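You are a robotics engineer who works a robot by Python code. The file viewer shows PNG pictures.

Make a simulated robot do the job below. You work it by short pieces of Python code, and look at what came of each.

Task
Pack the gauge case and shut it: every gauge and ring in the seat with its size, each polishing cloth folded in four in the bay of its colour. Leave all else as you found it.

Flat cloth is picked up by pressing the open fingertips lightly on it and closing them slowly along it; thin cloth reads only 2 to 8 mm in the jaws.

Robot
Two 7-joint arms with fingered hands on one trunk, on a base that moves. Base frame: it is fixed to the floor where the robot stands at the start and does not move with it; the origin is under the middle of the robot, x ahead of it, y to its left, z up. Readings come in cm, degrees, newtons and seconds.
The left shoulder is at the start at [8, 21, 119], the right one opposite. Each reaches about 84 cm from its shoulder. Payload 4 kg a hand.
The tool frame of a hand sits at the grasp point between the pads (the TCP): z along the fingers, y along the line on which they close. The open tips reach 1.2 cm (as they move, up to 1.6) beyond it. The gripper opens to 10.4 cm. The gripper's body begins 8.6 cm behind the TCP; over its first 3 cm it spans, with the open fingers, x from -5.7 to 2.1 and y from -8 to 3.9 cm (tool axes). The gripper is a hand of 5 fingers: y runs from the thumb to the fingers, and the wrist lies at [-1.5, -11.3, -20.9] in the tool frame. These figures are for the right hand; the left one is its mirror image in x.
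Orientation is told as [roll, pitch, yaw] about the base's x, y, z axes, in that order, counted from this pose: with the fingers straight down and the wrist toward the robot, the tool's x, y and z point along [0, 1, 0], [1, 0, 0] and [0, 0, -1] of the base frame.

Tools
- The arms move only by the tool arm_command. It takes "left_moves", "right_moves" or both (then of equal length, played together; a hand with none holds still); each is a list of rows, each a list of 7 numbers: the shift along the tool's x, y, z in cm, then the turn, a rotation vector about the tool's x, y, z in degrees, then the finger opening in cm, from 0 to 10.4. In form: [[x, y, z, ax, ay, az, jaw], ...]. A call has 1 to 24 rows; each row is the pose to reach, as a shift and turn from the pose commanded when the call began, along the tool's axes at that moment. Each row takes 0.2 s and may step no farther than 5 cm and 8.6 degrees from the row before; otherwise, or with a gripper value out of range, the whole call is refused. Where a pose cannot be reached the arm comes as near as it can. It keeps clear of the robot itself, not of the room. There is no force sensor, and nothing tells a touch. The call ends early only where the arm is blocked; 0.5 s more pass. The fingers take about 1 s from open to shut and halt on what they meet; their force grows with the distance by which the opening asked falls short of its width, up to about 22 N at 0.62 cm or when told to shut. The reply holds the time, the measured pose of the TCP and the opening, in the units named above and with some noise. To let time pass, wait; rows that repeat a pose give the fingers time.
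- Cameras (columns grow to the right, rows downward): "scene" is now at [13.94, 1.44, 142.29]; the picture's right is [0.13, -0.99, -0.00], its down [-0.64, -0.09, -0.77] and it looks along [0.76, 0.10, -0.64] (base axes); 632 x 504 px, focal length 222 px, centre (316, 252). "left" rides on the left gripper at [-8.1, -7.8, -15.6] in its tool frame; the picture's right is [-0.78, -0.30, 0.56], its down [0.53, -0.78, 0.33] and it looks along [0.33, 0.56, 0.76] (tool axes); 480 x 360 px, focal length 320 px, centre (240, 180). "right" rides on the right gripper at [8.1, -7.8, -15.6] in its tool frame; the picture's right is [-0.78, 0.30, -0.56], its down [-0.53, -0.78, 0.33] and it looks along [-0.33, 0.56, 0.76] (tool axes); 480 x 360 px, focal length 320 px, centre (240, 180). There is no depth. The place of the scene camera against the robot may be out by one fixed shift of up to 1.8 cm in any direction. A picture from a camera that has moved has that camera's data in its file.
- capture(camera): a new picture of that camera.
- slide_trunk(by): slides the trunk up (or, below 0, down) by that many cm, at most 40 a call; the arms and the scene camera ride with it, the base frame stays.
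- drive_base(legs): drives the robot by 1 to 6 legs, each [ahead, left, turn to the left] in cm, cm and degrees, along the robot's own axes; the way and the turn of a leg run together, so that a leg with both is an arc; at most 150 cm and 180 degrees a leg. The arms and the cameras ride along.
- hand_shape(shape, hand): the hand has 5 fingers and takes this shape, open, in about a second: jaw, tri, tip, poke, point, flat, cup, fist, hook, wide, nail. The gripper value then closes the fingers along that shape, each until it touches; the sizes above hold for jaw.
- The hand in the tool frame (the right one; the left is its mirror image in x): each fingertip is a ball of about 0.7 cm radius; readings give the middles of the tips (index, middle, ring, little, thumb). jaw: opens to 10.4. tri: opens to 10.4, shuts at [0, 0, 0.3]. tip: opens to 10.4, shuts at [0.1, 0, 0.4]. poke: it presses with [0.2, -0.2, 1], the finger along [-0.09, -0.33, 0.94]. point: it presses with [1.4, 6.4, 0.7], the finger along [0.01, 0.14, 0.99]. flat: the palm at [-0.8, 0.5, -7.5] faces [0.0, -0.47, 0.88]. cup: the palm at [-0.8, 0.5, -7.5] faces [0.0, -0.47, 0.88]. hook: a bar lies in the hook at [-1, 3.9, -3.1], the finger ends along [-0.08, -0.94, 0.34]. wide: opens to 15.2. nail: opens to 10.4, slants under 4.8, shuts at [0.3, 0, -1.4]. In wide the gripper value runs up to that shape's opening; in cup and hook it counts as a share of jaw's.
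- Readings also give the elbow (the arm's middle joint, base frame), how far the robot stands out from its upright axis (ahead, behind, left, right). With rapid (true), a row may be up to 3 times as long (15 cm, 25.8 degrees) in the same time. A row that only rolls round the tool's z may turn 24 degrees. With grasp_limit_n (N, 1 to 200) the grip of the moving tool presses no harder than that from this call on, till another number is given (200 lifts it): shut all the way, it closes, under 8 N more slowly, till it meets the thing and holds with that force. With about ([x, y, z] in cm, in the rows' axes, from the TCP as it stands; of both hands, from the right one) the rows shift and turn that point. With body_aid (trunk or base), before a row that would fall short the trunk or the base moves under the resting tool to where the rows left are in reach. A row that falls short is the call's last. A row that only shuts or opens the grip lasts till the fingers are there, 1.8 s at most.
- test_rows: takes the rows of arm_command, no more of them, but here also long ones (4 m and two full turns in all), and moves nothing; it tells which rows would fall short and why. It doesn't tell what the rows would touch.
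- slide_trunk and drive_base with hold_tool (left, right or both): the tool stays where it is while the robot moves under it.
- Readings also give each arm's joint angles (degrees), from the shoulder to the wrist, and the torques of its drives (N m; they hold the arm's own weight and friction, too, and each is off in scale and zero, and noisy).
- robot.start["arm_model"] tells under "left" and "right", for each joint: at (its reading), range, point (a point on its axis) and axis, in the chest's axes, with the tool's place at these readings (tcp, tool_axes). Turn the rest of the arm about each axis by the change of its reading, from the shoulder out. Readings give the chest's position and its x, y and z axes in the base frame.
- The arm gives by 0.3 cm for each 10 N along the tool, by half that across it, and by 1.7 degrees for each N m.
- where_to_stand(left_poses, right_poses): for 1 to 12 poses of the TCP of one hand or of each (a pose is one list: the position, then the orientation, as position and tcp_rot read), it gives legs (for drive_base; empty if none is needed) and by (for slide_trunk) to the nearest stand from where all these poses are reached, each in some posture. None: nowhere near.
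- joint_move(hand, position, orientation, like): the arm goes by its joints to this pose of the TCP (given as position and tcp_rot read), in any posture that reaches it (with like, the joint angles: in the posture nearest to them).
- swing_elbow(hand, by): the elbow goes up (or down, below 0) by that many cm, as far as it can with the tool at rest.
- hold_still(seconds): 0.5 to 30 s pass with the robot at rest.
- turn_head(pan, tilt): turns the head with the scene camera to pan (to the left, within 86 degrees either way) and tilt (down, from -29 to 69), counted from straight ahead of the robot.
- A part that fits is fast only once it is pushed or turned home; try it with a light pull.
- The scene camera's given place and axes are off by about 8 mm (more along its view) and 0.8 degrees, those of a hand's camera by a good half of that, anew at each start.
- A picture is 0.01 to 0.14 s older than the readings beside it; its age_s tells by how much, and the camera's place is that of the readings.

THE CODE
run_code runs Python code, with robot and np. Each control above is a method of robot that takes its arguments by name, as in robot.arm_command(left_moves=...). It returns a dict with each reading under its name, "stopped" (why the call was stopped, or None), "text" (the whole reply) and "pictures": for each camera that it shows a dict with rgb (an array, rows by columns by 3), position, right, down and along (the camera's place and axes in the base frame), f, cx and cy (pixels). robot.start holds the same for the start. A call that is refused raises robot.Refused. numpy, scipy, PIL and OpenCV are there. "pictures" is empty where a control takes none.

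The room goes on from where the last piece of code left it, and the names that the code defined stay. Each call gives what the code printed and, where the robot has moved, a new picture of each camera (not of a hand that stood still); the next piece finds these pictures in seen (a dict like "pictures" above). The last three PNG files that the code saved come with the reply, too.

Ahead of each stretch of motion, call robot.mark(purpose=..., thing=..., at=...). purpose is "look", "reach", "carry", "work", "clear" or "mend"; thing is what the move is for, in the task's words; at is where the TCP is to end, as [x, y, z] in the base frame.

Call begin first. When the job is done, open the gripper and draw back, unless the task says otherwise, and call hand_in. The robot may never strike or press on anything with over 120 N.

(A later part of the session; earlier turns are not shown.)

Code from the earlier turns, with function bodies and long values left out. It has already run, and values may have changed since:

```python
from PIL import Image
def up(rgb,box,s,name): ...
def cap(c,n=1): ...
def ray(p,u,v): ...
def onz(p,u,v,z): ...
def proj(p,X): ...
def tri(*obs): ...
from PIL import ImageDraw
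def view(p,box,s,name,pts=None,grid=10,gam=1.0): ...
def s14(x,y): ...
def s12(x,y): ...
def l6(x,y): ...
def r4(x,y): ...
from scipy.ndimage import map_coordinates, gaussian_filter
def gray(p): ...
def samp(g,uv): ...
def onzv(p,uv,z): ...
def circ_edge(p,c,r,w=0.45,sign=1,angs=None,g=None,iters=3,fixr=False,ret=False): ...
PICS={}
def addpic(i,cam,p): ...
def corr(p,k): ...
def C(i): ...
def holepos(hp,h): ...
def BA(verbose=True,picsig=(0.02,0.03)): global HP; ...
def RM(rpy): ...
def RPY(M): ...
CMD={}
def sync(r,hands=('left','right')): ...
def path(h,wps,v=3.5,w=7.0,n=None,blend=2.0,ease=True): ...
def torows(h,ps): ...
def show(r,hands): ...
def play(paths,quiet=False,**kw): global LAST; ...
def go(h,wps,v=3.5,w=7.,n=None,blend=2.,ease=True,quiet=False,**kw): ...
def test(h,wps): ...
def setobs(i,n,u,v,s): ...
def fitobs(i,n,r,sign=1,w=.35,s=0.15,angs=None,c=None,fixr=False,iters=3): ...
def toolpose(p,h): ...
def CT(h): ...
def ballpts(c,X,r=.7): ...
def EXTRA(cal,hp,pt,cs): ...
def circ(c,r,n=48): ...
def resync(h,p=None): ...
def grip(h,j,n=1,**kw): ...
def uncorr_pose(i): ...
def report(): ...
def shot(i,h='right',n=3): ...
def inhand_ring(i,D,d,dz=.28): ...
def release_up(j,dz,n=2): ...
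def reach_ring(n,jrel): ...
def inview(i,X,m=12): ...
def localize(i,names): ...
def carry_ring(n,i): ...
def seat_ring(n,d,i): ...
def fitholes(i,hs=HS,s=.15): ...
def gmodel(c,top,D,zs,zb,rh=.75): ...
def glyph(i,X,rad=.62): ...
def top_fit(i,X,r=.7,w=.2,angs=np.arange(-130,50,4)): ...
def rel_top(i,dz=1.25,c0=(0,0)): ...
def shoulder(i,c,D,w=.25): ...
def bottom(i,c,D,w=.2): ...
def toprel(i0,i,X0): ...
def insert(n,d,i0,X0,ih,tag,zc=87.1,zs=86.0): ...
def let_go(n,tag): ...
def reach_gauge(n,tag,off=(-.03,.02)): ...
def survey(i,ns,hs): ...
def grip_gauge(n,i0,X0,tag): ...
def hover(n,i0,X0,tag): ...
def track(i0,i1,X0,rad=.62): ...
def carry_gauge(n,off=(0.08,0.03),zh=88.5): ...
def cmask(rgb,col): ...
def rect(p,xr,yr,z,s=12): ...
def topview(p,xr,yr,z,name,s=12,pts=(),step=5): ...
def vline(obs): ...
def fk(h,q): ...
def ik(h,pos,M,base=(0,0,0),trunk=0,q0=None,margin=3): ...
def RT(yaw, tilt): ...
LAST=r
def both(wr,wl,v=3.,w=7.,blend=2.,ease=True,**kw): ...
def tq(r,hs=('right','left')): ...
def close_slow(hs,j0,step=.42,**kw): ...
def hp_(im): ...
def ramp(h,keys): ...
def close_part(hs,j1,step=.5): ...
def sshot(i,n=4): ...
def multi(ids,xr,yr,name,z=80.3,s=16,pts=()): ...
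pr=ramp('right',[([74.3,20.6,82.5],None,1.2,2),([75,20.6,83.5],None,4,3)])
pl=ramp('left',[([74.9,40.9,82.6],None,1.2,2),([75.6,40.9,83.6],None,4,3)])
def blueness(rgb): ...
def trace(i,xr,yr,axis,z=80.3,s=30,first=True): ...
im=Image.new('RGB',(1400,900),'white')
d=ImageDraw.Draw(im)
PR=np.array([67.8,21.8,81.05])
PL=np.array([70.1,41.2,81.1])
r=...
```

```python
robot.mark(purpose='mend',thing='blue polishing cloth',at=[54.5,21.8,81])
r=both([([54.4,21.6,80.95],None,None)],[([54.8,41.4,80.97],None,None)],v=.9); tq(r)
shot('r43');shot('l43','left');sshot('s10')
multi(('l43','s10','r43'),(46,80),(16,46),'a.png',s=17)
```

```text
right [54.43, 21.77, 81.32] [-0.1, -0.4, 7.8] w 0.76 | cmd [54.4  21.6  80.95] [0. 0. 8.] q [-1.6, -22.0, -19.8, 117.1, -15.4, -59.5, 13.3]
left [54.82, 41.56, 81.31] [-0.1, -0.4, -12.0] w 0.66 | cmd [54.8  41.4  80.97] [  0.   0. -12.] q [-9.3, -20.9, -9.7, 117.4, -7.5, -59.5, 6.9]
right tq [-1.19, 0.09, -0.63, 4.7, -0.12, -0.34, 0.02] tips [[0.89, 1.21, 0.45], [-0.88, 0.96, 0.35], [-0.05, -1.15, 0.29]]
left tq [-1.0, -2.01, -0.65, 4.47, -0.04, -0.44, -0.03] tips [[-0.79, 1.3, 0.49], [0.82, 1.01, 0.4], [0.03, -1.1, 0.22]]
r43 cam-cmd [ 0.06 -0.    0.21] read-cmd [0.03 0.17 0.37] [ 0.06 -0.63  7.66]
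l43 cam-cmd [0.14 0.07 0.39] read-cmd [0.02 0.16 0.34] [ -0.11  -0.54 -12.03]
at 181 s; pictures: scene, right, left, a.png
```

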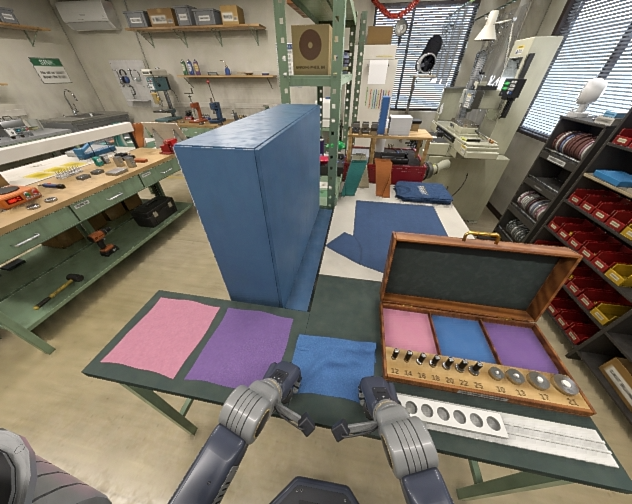

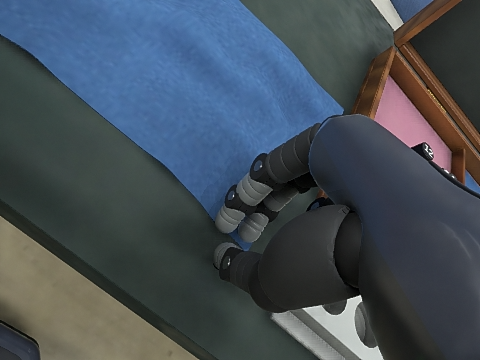

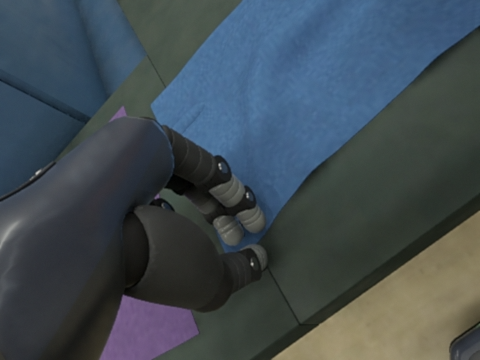

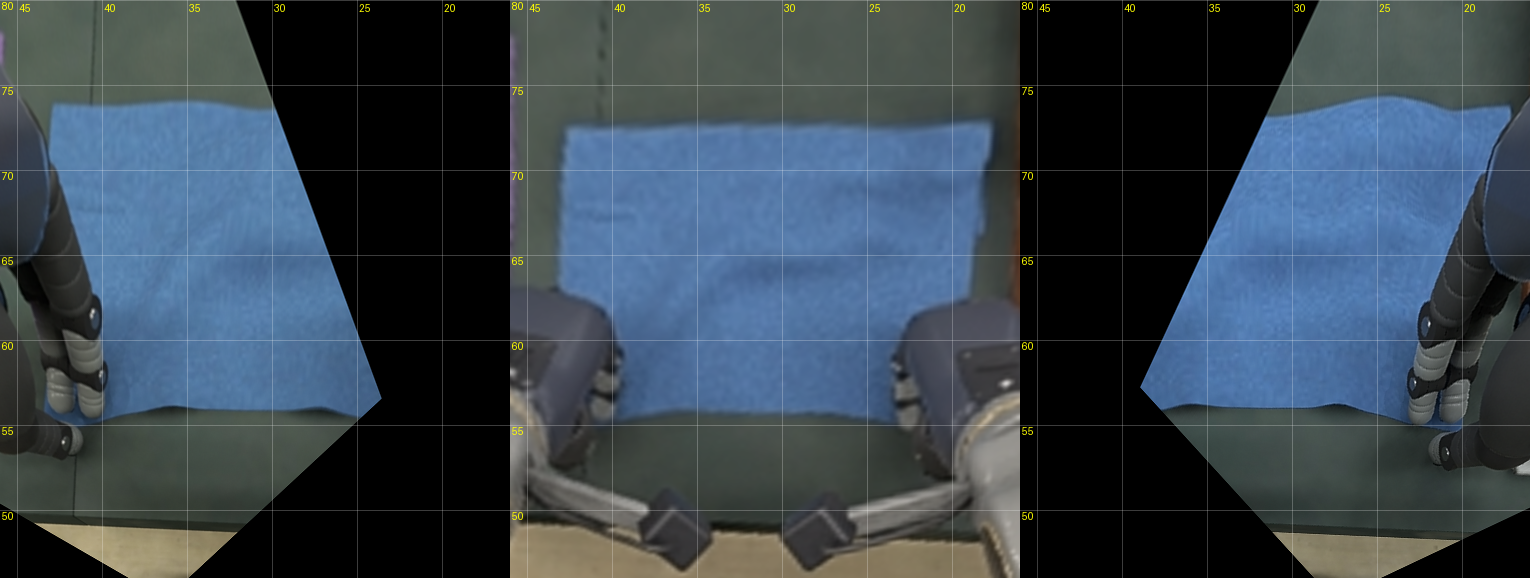

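```python
PR=np.array([67.2,20.9,80.85]);PL=np.array([67.3,40.9,80.9])
robot.mark(purpose='reach',thing='blue polishing cloth',at=list(PR))
oR=[0,-1.5,5];oL=[0,-1.5,-11]
r=both([(CMD['right'][0]+[0.5,0,2.6],None,1.5),(PR+[-1,0,3.6],oR,6.5),(PR+[0,0,.9],None,None)],[(CMD['left'][0]+[.5,0,2.6],None,1.5),(PL+[-1,0,3.6],oL,6.5),(PL+[0,0,.9],None,None)],v=2.6,blend=1); tq(r)
r=play({'right':ramp('right',[(PR,None,None,3)]),'left':ramp('left',[(PL,None,None,3)])}); tq(r)
shot('r44');shot('l44','left');sshot('s11')
robot.mark(purpose='work',thing='blue polishing cloth',at=list(PR))
r=play({'right':ramp('right',[(PR+[0,0,.05],None,3.0,6)]),'left':ramp('left',[(PL+[0,0,.05],None,3.0,6)])}); tq(r)
shot('r45');shot('l45','left');sshot('s12')
multi(('l44','s11','r44'),(50,80),(16,46),'a.png',s=17)
multi(('l45','s12','r45'),(50,80),(16,46),'b.png',s=17)
```

```text
right [67.0, 20.86, 81.88] [0.0, -1.4, 5.0] w 6.3 | cmd [67.2  20.9  81.75] [-0.  -1.5  5. ] q [1.2, 3.1, -18.9, 99.9, -7.8, -65.3, 13.8]
left [67.03, 41.17, 81.82] [-0.2, -1.2, -11.1] w 6.46 | cmd [67.3 40.9 81.8] [  0.   -1.5 -11. ] q [-7.1, 3.4, -7.9, 99.6, -2.2, -64.6, 4.3]
right tq [-0.82, 7.33, 0.44, 8.05, -0.4, 0.85, 0.13] tips [[0.91, 3.88, 0.42], [-0.89, 4.07, 0.38], [-0.03, -4.03, 0.34]]
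left tq [-0.44, 5.46, 0.09, 6.75, -0.17, 0.96, 0.06] tips [[-0.94, 3.86, 0.43], [0.91, 3.95, 0.35], [0.03, -4.08, 0.32]]
right [66.97, 20.87, 81.24] [-0.1, -1.6, 4.9] w 6.3 | cmd [67.2  20.9  80.85] [ 0.  -1.5  5. ] q [1.1, 2.8, -18.9, 98.9, -8.1, -63.9, 14.0]
left [67.16, 41.16, 81.31] [-0.1, -1.5, -11.1] w 6.45 | cmd [67.3 40.9 80.9] [  0.   -1.5 -11. ] q [-7.1, 3.2, -7.8, 98.4, -2.2, -63.2, 4.3]
right tq [-1.37, 6.24, 0.06, 5.38, -0.08, 0.4, 0.15] tips [[0.91, 3.88, 0.42], [-0.89, 4.07, 0.38], [-0.01, -4.01, 0.34]]
left tq [-0.47, 3.68, 0.21, 4.17, -0.16, 0.46, 0.03] tips [[-0.94, 3.86, 0.43], [0.91, 3.95, 0.35], [0.15, -4.11, 0.32]]
r44 cam-cmd [-0.07 -0.06  0.62] read-cmd [-0.23 -0.03  0.39] [-0.23 -1.58  5.12]
l44 cam-cmd [0.09 0.1  0.31] read-cmd [-0.14  0.26  0.41] [ -0.06  -1.52 -11.15]
right [67.16, 20.87, 81.26] [-0.1, -1.7, 4.9] w 3.11 | cmd [67.2 20.9 80.9] [ 0.  -1.5  5. ] q [1.1, 2.9, -18.9, 98.8, -8.1, -63.8, 14.0]
left [67.31, 41.12, 81.22] [-0.1, -1.6, -11.0] w 1.85 | cmd [67.3  40.9  80.95] [  0.   -1.5 -11. ] q [-7.0, 3.1, -7.8, 98.4, -2.2, -62.8, 4.3]
right tq [-1.19, 5.22, -0.03, 4.79, -0.09, -0.28, 0.1] tips [[0.9, 2.24, 0.45], [-0.76, 2.33, 0.48], [0.0, -2.35, 0.29]]
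left tq [-0.68, 4.21, -0.06, 4.55, -0.14, 0.07, 0.01] tips [[-0.83, 1.47, 0.26], [0.9, 1.7, 0.27], [-0.09, -1.35, 0.18]]
r45 cam-cmd [ 0.03 -0.09  0.37] read-cmd [-0.04 -0.03  0.36] [-0.2  -1.81  4.92]
l45 cam-cmd [0.13 0.23 0.22] read-cmd [0.01 0.22 0.27] [ -0.02  -1.79 -10.98]
at 188 s; pictures: scene, right, left, a.png, b.png
```

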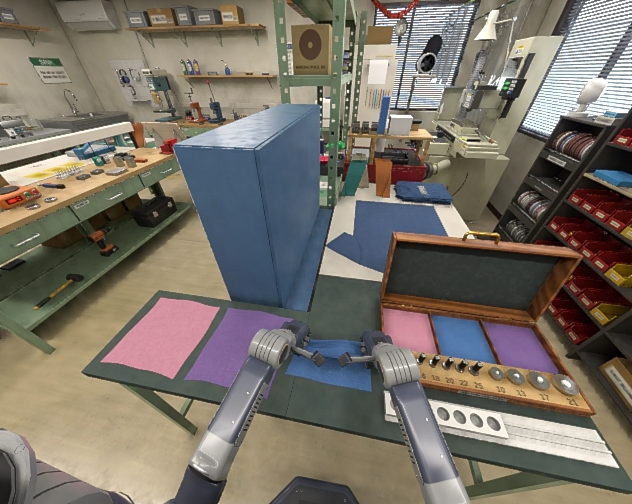

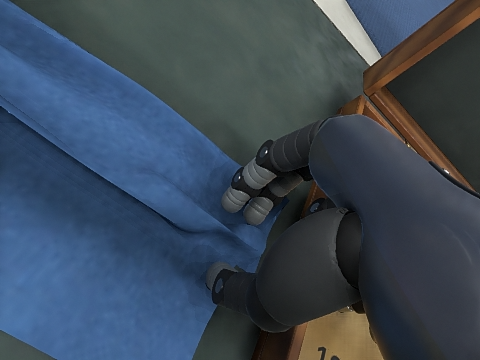

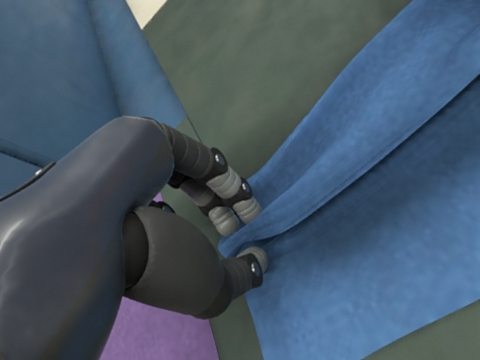

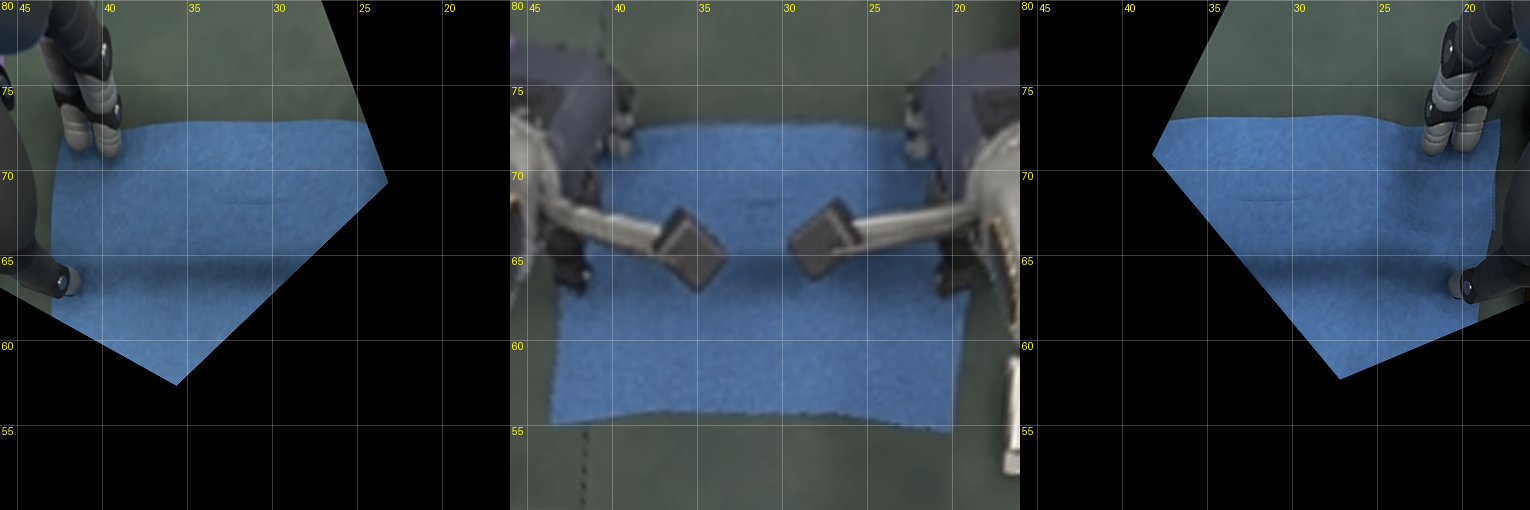

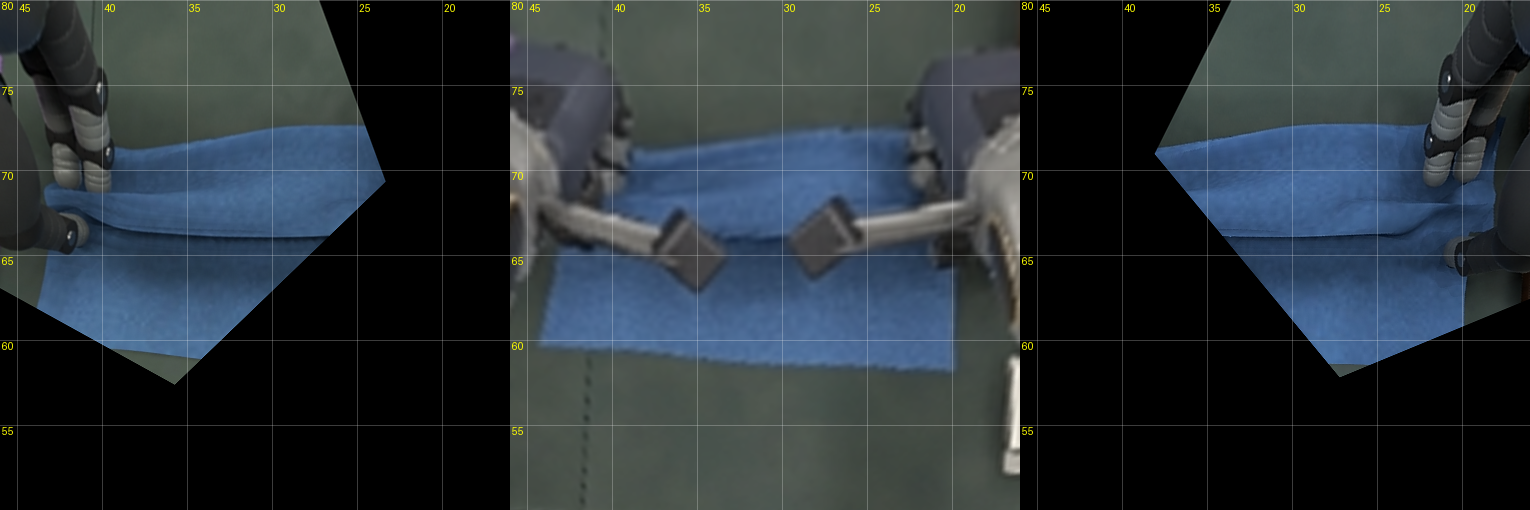

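```python
r=play({'right':ramp('right',[(PR+[0,0,.1],None,1.2,3),(PR+[0,0,.2],None,0,2)]),'left':ramp('left',[(PL+[0,0,.1],None,1.2,3),(PL+[0,0,.2],None,0,2)])}); tq(r)
shot('r46');shot('l46','left');sshot('s13')
multi(('l46','s13','r46'),(50,80),(16,46),'a.png',s=17)
if min(r['right_grip_width'],r['left_grip_width'])>0.1:
    r=both([([67,20.75,91.5],[0,0,5],0)],[([67.2,41.05,91.5],[0,0,-11],0)],v=1.6); tq(r)
    shot('r47');shot('l47','left');sshot('s14')
    view(PICS['s14'][1],(260,290,420,410),7,'c.png')
```

```text
right [66.97, 20.97, 81.22] [-0.1, -1.5, 5.1] w 0.62 | cmd [67.2  20.9  81.05] [ 0.  -1.5  5. ] q [1.1, 2.8, -18.9, 98.9, -8.0, -64.0, 14.0]
left [66.97, 41.1, 81.15] [-0.1, -1.5, -11.1] w 1.05 | cmd [67.3 40.9 81.1] [  0.   -1.5 -11. ] q [-7.1, 3.1, -7.9, 98.6, -2.3, -63.2, 4.4]
right tq [-0.84, 7.56, 0.56, 7.34, -0.34, 0.6, 0.11] tips [[0.76, 0.81, 0.26], [-0.92, 0.84, 0.16], [0.12, -0.5, -0.04]]
left tq [-0.59, 5.6, 0.02, 5.51, -0.16, 0.57, 0.04] tips [[-0.8, 1.24, 0.36], [0.91, 0.92, 0.19], [-0.17, -0.13, -0.15]]
r46 cam-cmd [-0.04 -0.03  0.2 ] read-cmd [-0.23  0.07  0.17] [-0.25 -1.57  5.16]
l46 cam-cmd [-0.11  0.12  0.06] read-cmd [-0.33  0.2   0.05] [ -0.05  -1.56 -11.08]
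right [66.76, 20.81, 91.57] [-0.1, -0.2, 5.0] w 0.29 | cmd [67.   20.75 91.5 ] [0. 0. 5.] q [-0.4, 13.6, -18.6, 110.8, -4.7, -87.6, 13.5]
left [67.11, 41.22, 91.54] [-0.1, 0.0, -11.1] w 0.59 | cmd [67.2  41.05 91.5 ] [  0.   0. -11.] q [-7.6, 13.5, -7.9, 110.2, -1.0, -86.7, 4.6]
right tq [-1.12, 8.83, 0.97, 6.38, -0.34, 0.67, 0.14] tips [[0.64, 0.7, 0.35], [-0.9, 0.8, 0.33], [-0.11, -0.51, 0.09]]
left tq [-0.67, 7.46, 0.26, 5.56, -0.21, 0.79, 0.03] tips [[-0.81, 1.26, 0.36], [1.04, 0.5, 0.24], [-0.23, -0.14, 0.04]]
r47 cam-cmd [-0.03 -0.07  0.17] read-cmd [-0.24  0.06  0.07] [-0.2  -0.12  5.04]
l47 cam-cmd [0.09 0.09 0.09] read-cmd [-0.09  0.17  0.04] [ -0.1   -0.07 -11.  ]
at 193 s; pictures: scene, right, left, a.png, c.png
```

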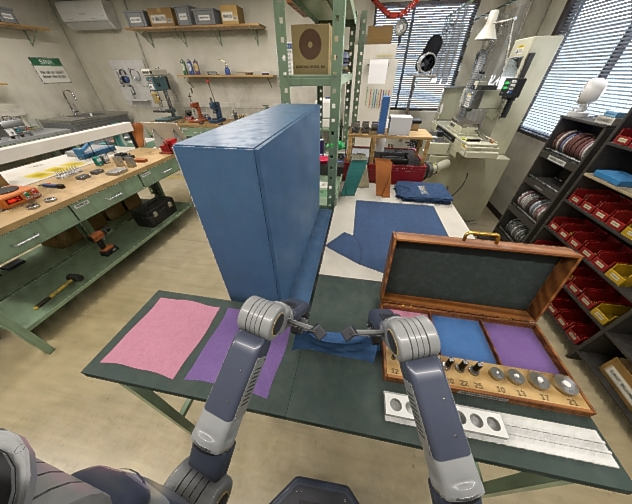

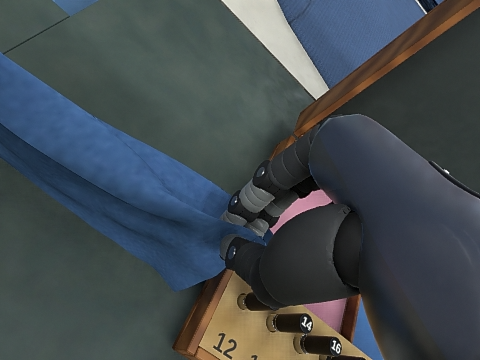

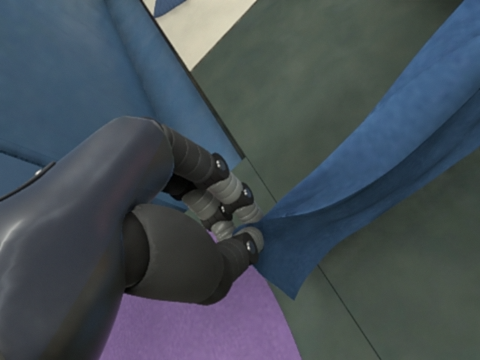

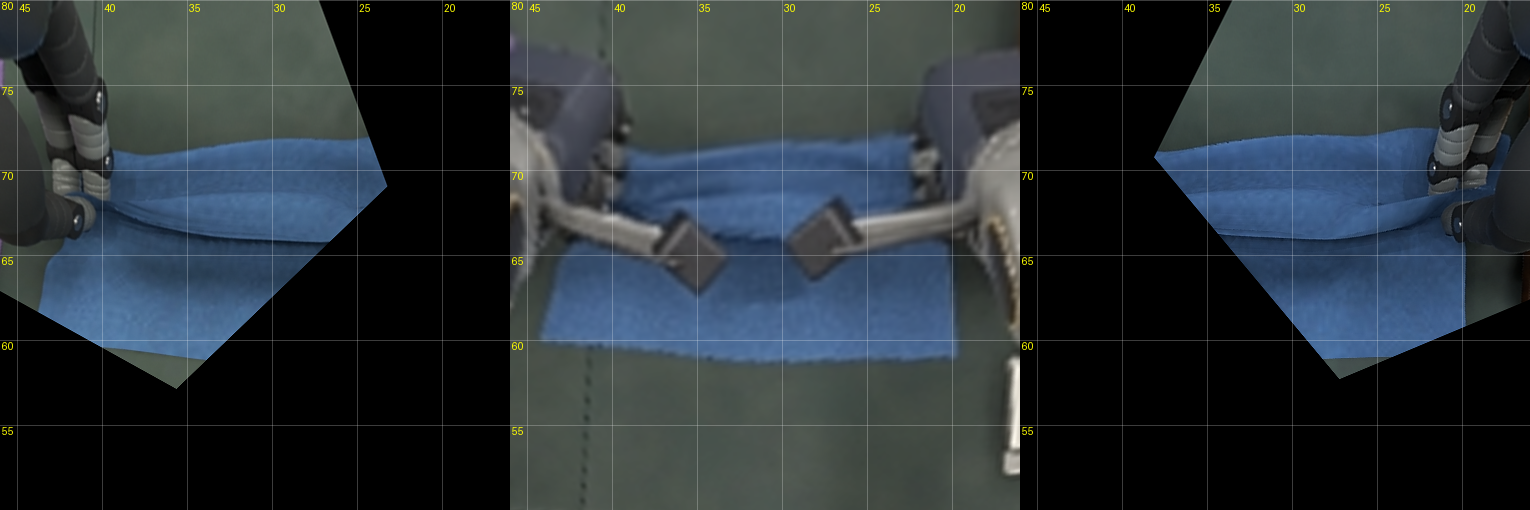

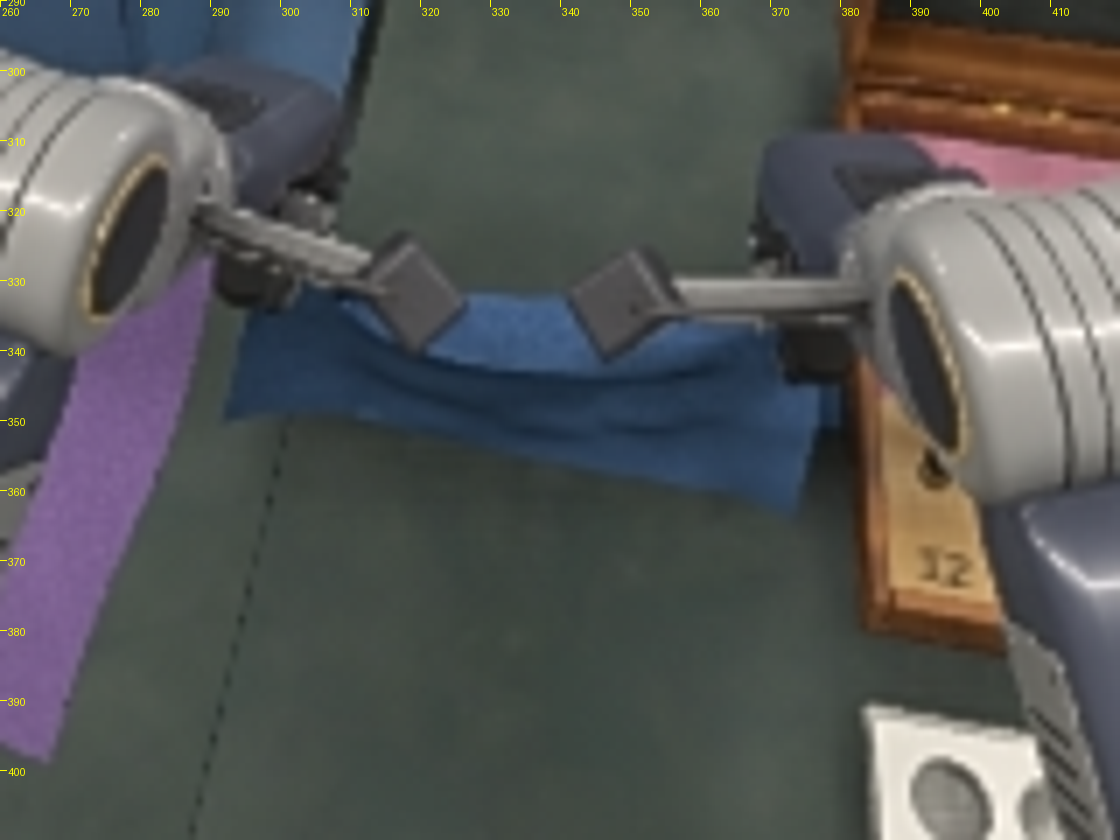

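```python
q0=LAST['right_joint angles']
for base in((20,31,0),(20,25,0)):
  for pos,M in(([60,31,81],RT(88,0)),([60,31,93],RT(88,0)),([64,31,81],RT(88,0)),([64,31,93],RT(88,0))):
    e,q,P=ik('right',pos,M,base,5,q0); print(base,pos,round(e,2),q.round(0),'elbow',P[3].round(0))
robot.mark(purpose='work',thing='blue polishing cloth',at=[57,20.9,82.4])
wr=[([65,20.8,90],[0,-6,5],0),([59,20.9,83.6],[0,-24,5],0),([57,21,82.4],[0,-28,5],0)]
wl=[([65.3,41.1,90],[0,-6,-11],0),([59.5,41.25,83.6],[0,-24,-11],0),([57.6,41.4,82.4],[0,-28,-11],0)]
print(test('right',wr)[:60]);print(test('left',wl)[:60])
r=both(wr,wl,v=1.3,w=4); tq(r)
shot('r48');shot('l48','left');sshot('s15')
multi(('l48','s15','r48'),(48,78),(16,46),'a.png',s=17)
```

```text
(20, 31, 0) [60, 31, 81] 0.0 [  1.  15. -21.  87.  39. -85. -66.] elbow [34.  9. 94.]
(20, 31, 0) [60, 31, 93] 0.0 [  -0.   25.  -20.   99.   44. -102.  -50.] elbow [39.  9. 96.]
(20, 31, 0) [64, 31, 81] 0.0 [ -1.  22. -19.  78.  41. -84. -67.] elbow [38.  9. 95.]
(20, 31, 0) [64, 31, 93] 0.0 [  -1.   31.  -18.   90.   45. -100.  -54.] elbow [42. 10. 97.]
(20, 25, 0) [60, 31, 81] 0.0 [ -7.  19. -25.  82.  39. -79. -57.] elbow [36.  4. 95.]
(20, 25, 0) [60, 31, 93] 0.0 [ -8.  29. -23.  94.  42. -96. -44.] elbow [41.  5. 97.]
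(20, 25, 0) [64, 31, 81] 0.0 [ -9.  26. -21.  73.  41. -78. -60.] elbow [39.  5. 96.]
(20, 25, 0) [64, 31, 93] 0.0 [ -9.  35. -20.  85.  43. -94. -48.] elbow [43.  6. 98.]
every row is in reach
right fingertips at the last pose, as 
every row is in reach
left fingertips at the last pose, as n
right [56.8, 21.23, 82.46] [0.2, -28.1, 5.0] w 0.25 | cmd [57.  21.  82.4] [  0. -28.   5.] q [10.0, -38.4, -21.1, 110.6, -40.2, -10.7, 28.8]
left [57.46, 41.7, 82.46] [-0.3, -27.8, -11.0] w 0.2 | cmd [57.6 41.4 82.4] [ -0. -28. -11.] q [-4.2, -34.5, -9.9, 111.3, -15.4, -12.6, 10.8]
right tq [-0.81, 0.5, -1.46, 7.94, -0.31, 0.99, 0.16] tips [[0.64, 0.7, 0.35], [-0.88, 0.55, 0.24], [-0.11, -0.51, 0.09]]
left tq [-0.9, -0.78, -0.3, 7.01, -0.06, 1.1, 0.05] tips [[-0.98, 1.03, 0.52], [0.96, 0.27, 0.09], [-0.38, -0.02, 0.08]]
r48 cam-cmd [-0.09  0.01  0.  ] read-cmd [-0.2   0.23  0.06] [  0.11 -28.2    5.04]
l48 cam-cmd [0.01 0.14 0.03] read-cmd [-0.14  0.3   0.06] [ -0.3  -27.9  -11.02]
at 197 s; pictures: scene, right, left, a.png
```

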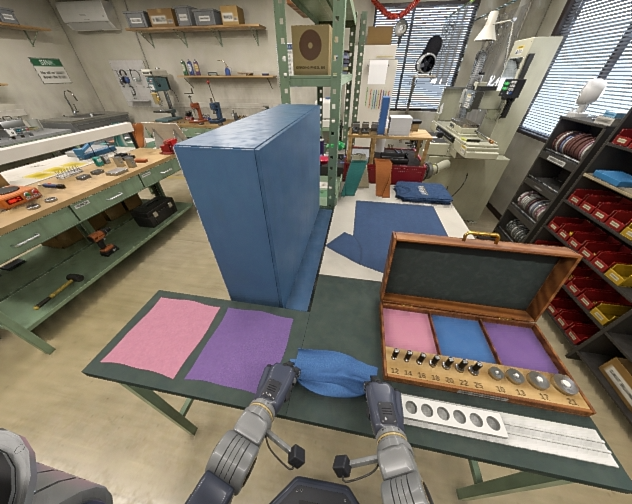

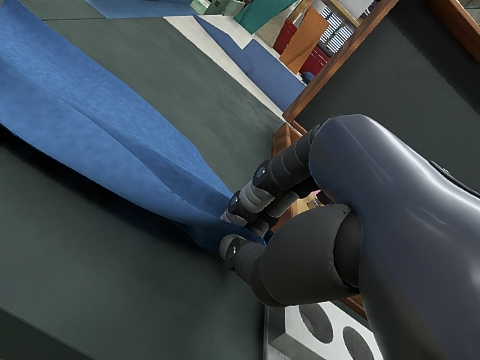

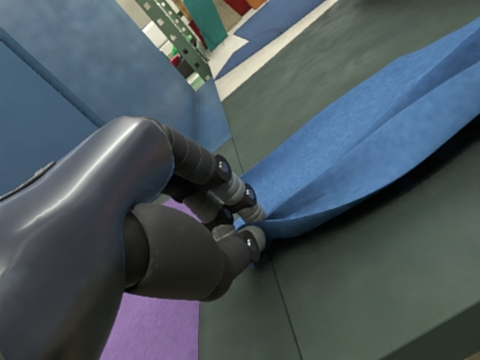

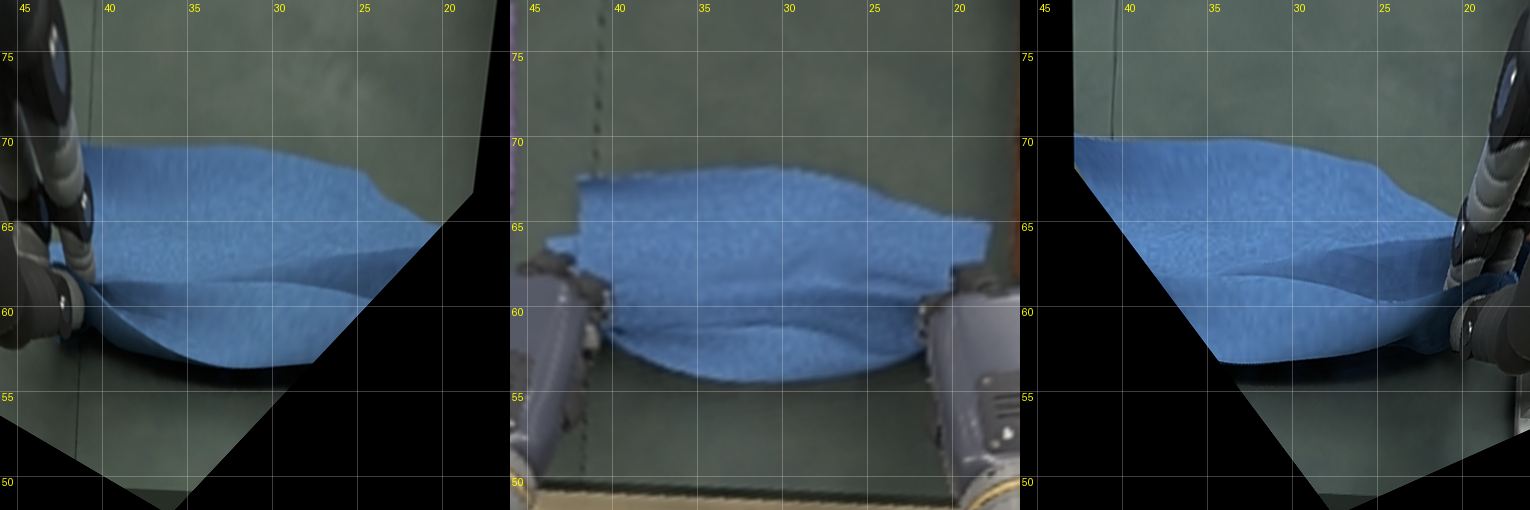

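```python
robot.mark(purpose='clear',thing='blue polishing cloth',at=[58,20,91])
pr=ramp('right',[([56.7,21,82.6],None,1.2,2),([56,21,83.6],None,4,3)]); pl=ramp('left',[([57.3,41.4,82.6],None,1.2,2),([56.6,41.4,83.6],None,4,3)])
r=play({'right':pr,'left':pl})
r=both([([56,20.8,87],[0,-22,5],4),([58,19.5,91],[0,-8,5],4)],[([56.6,41.5,87],[0,-22,-11],4),([58.5,43,91],[0,-8,-11],4)],v=2.5)
shot('r49');shot('l49','left');sshot('s16')
multi(('l49','s16','r49'),(48,78),(16,46),'a.png',s=17)
view(PICS['r49'][1],(0,20,300,320),3.5,'b.png',grid=20);view(PICS['l49'][1],(180,20,480,320),3.5,'c.png',grid=20)
```

```text
right [55.86, 21.17, 83.61] [0.2, -28.1, 5.0] w 3.71 | cmd [56.  21.  83.6] [ -0. -28.   5.] q [9.3, -41.0, -21.1, 113.8, -40.4, -11.3, 28.3]
left [56.41, 41.61, 83.6] [0.0, -28.4, -11.2] w 3.68 | cmd [56.6 41.4 83.6] [ -0. -28. -11.] q [-3.4, -37.3, -10.8, 114.3, -16.4, -12.5, 10.5]
right [57.83, 19.5, 91.06] [0.0, -8.1, 5.2] w 3.81 | cmd [58.  19.5 91. ] [-0. -8.  5.] q [-2.0, -14.4, -17.9, 129.5, -13.8, -71.4, 11.4]
left [58.45, 43.27, 91.17] [-0.2, -8.1, -11.1] w 3.83 | cmd [58.5 43.  91. ] [  0.  -8. -11.] q [-8.3, -13.2, -6.0, 129.2, -3.1, -71.0, 2.3]
r49 cam-cmd [-0.05 -0.01  0.11] read-cmd [-0.17  0.    0.06] [-0.15 -8.16  5.22]
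l49 cam-cmd [0.12 0.27 0.12] read-cmd [-0.05  0.27  0.17] [ -0.17  -8.31 -11.2 ]
at 200 s; pictures: scene, right, left, a.png, b.png, c.png
```

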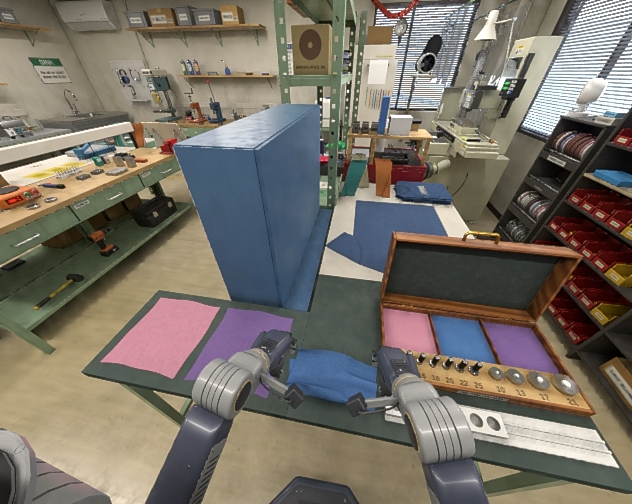

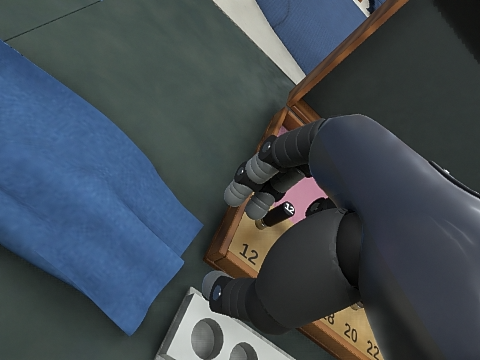

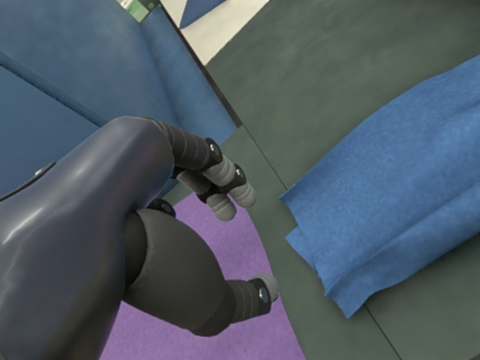

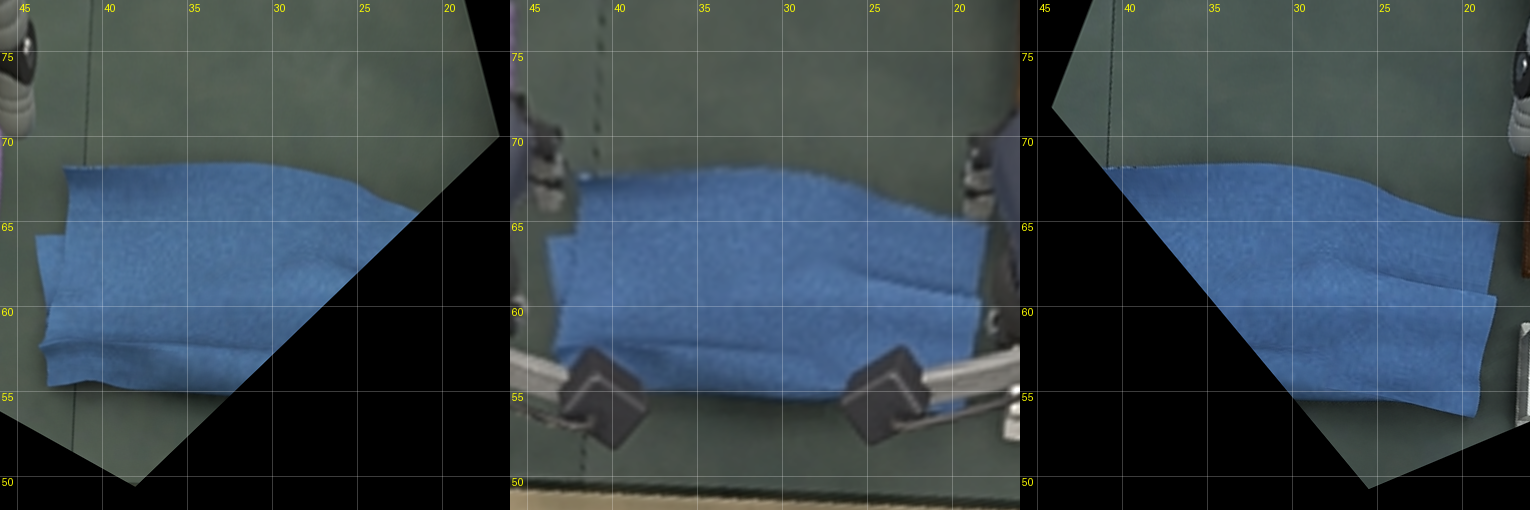

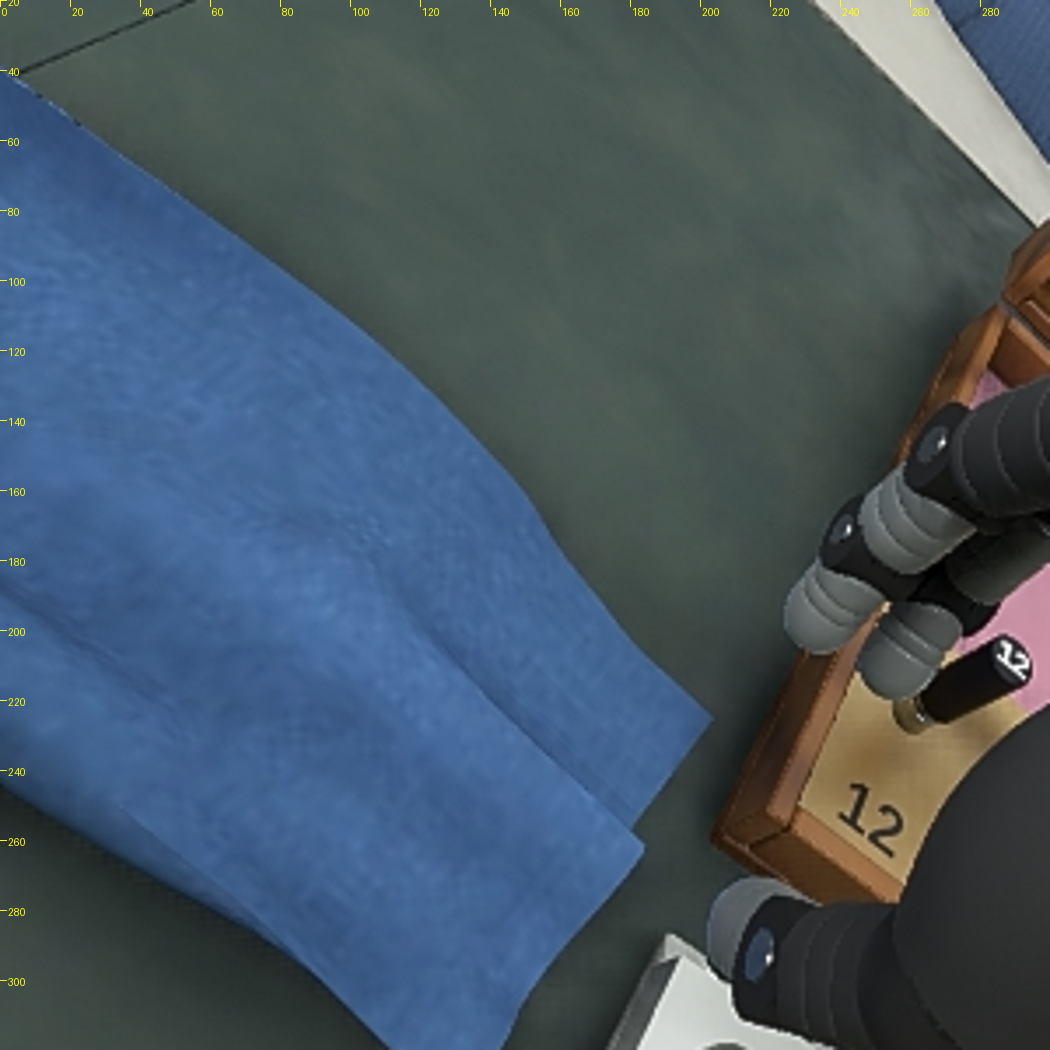

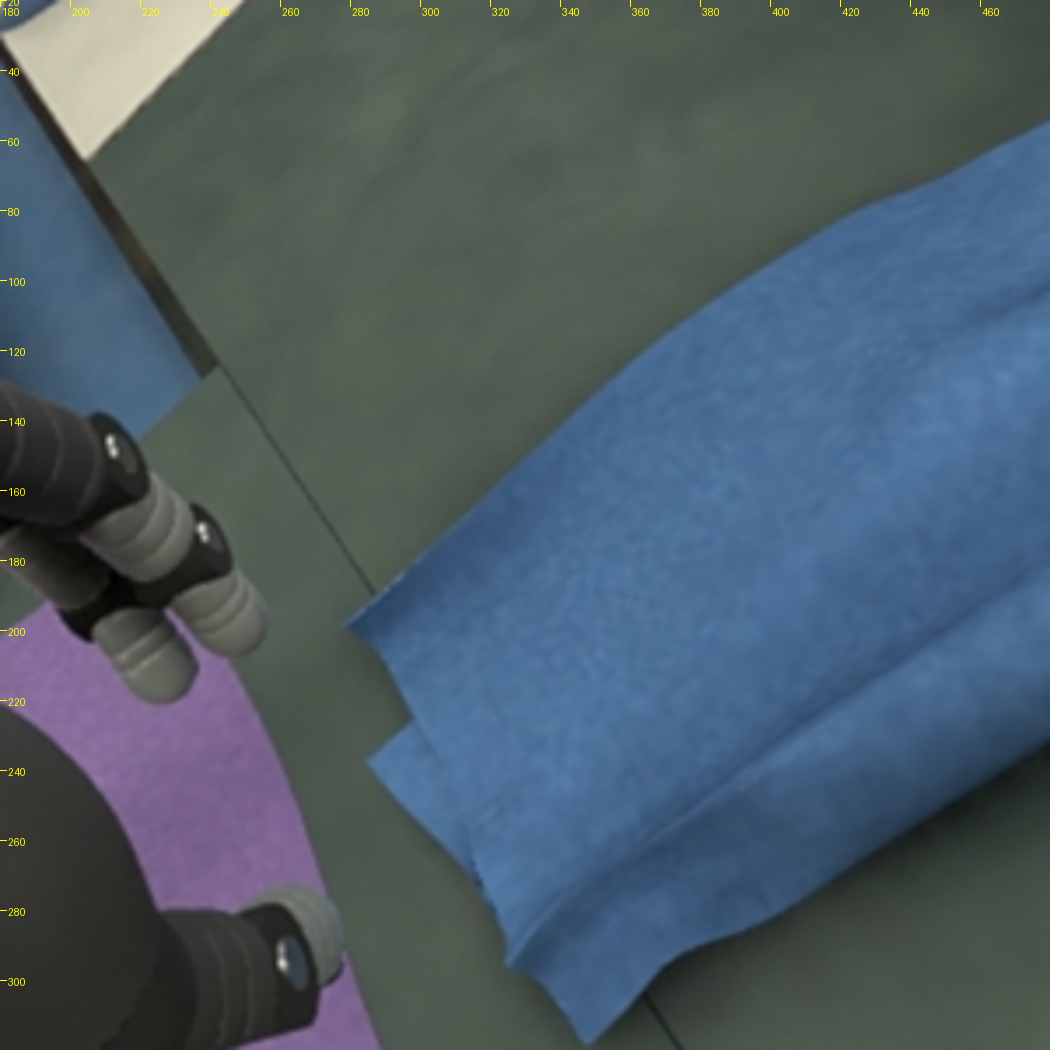

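```python
PR=np.array([59.3,30.9,81.0])
robot.mark(purpose='reach',thing='blue polishing cloth',at=list(PR))
r=both([([59,27,89],[0,0,60],6.5),(PR+[0,0,4],[0,0,88],6.5),(PR+[0,0,1.2],None,None)],[([58.5,46,93],[0,0,-11],4)],v=3,w=7.5,blend=1); tq(r,('right',))
r=play({'right':ramp('right',[(PR,None,None,3)])}); tq(r,('right',))
shot('r50');shot('l50','left');sshot('s17')
multi(('l50','s17','r50'),(48,78),(16,46),'a.png',s=17)
```

```text
right [59.11, 30.93, 82.31] [0.0, 0.2, 88.0] w 6.64 | cmd [59.3 30.9 82.2] [ 0.  0. 88.] q [-3.8, 13.3, -15.3, 90.8, 37.4, -88.5, -65.0]
left [58.4, 46.08, 93.14] [-0.1, -0.2, -11.2] w 3.83 | cmd [58.5 46.  93. ] [  0.   0. -11.] q [-4.7, -2.0, -1.6, 129.9, 2.9, -90.7, -3.8]
right tq [-0.99, 9.03, 1.04, 6.96, 0.74, 0.28, 0.14] tips [[0.92, 4.0, 0.48], [-0.76, 3.89, 0.38], [-0.09, -4.0, 0.24]]
right [59.11, 31.04, 81.26] [-0.2, 0.1, 88.1] w 6.64 | cmd [59.3 30.9 81. ] [ 0.  0. 88.] q [-3.7, 12.7, -15.3, 89.2, 37.5, -86.7, -66.4]
right tq [-0.88, 7.34, 0.77, 5.54, 0.29, 0.21, 0.11] tips [[0.92, 4.0, 0.48], [-0.76, 3.89, 0.38], [-0.09, -4.0, 0.24]]
r50 cam-cmd [-0.21  0.14  0.36] read-cmd [-0.19  0.14  0.26] [-0.37 -0.03 88.18]
l50 cam-cmd [-0.07  0.34  0.16] read-cmd [-0.13  0.07  0.16] [ -0.02  -0.35 -11.2 ]
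at 206 s; pictures: scene, right, left, a.png
```

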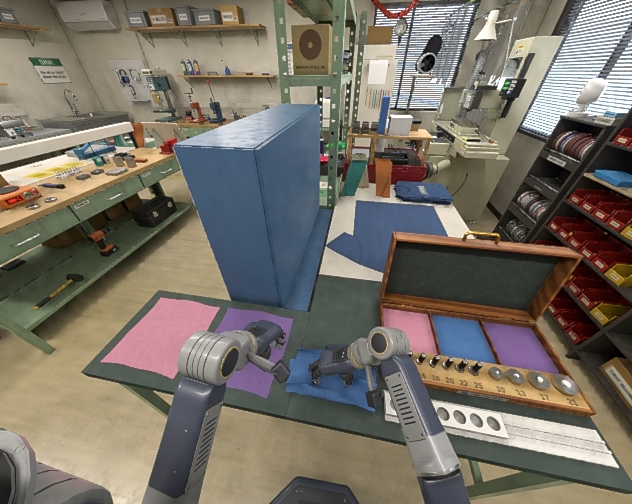

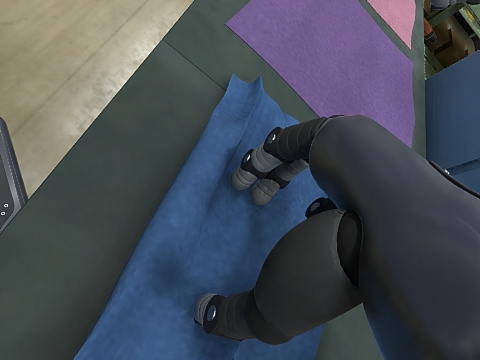

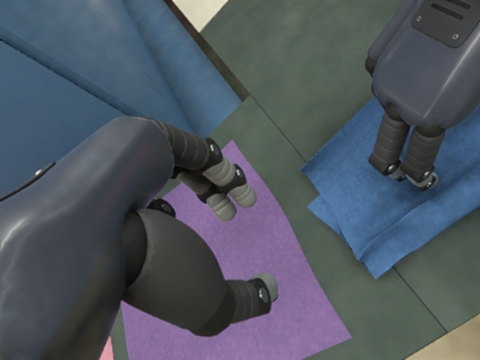

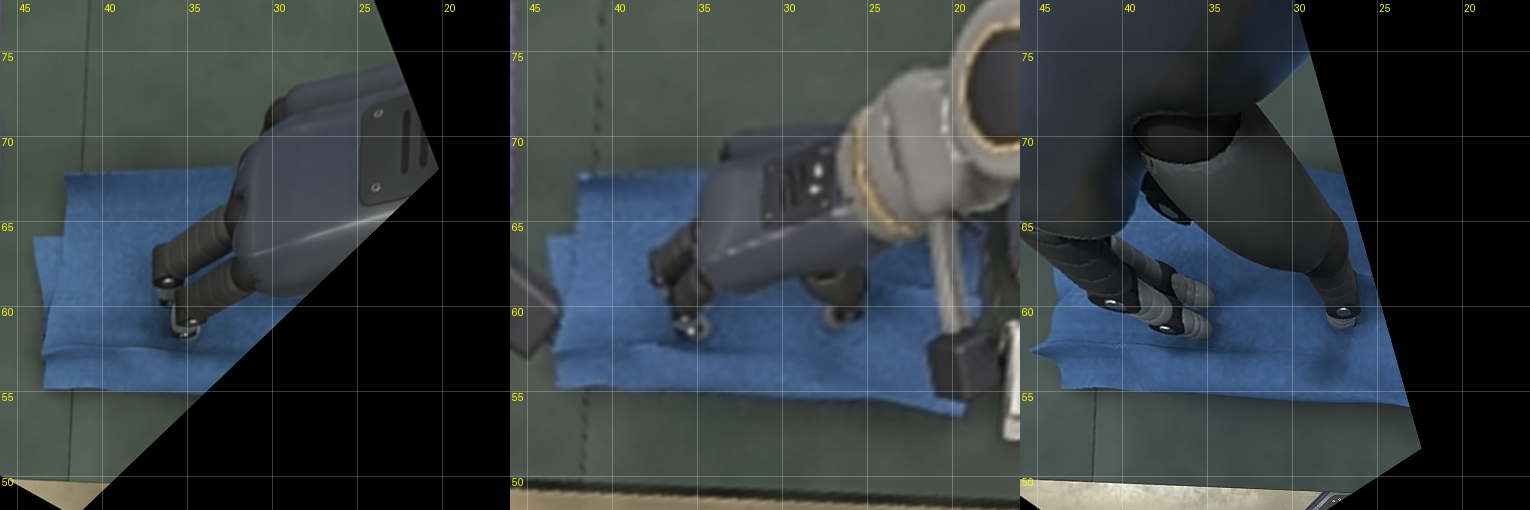

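```python
robot.mark(purpose='work',thing='blue polishing cloth',at=list(PR))
r=play({'right':ramp('right',[(PR,None,3.5,5)])}); tq(r,('right',))
shot('r51');shot('l51','left');sshot('s18')
multi(('l51','s18','r51'),(48,78),(16,46),'a.png',s=17)
```

```text
right [59.25, 30.88, 81.13] [-0.1, 0.2, 88.0] w 1.95 | cmd [59.3 30.9 81. ] [ 0.  0. 88.] q [-3.7, 12.6, -15.2, 89.1, 37.4, -86.6, -66.5]
right tq [-1.12, 8.78, 0.76, 6.89, 0.72, 0.09, 0.16] tips [[0.73, 1.47, 0.21], [-0.89, 1.45, 0.22], [0.11, -0.64, 0.01]]
r51 cam-cmd [-0.12  0.1  -0.01] read-cmd [-0.05 -0.02  0.13] [-0.13 -0.09 88.04]
l51 cam-cmd [-0.03  0.35  0.15] read-cmd [-0.1   0.08  0.16] [ -0.03  -0.35 -11.2 ]
at 208 s; pictures: scene, right, a.png
```

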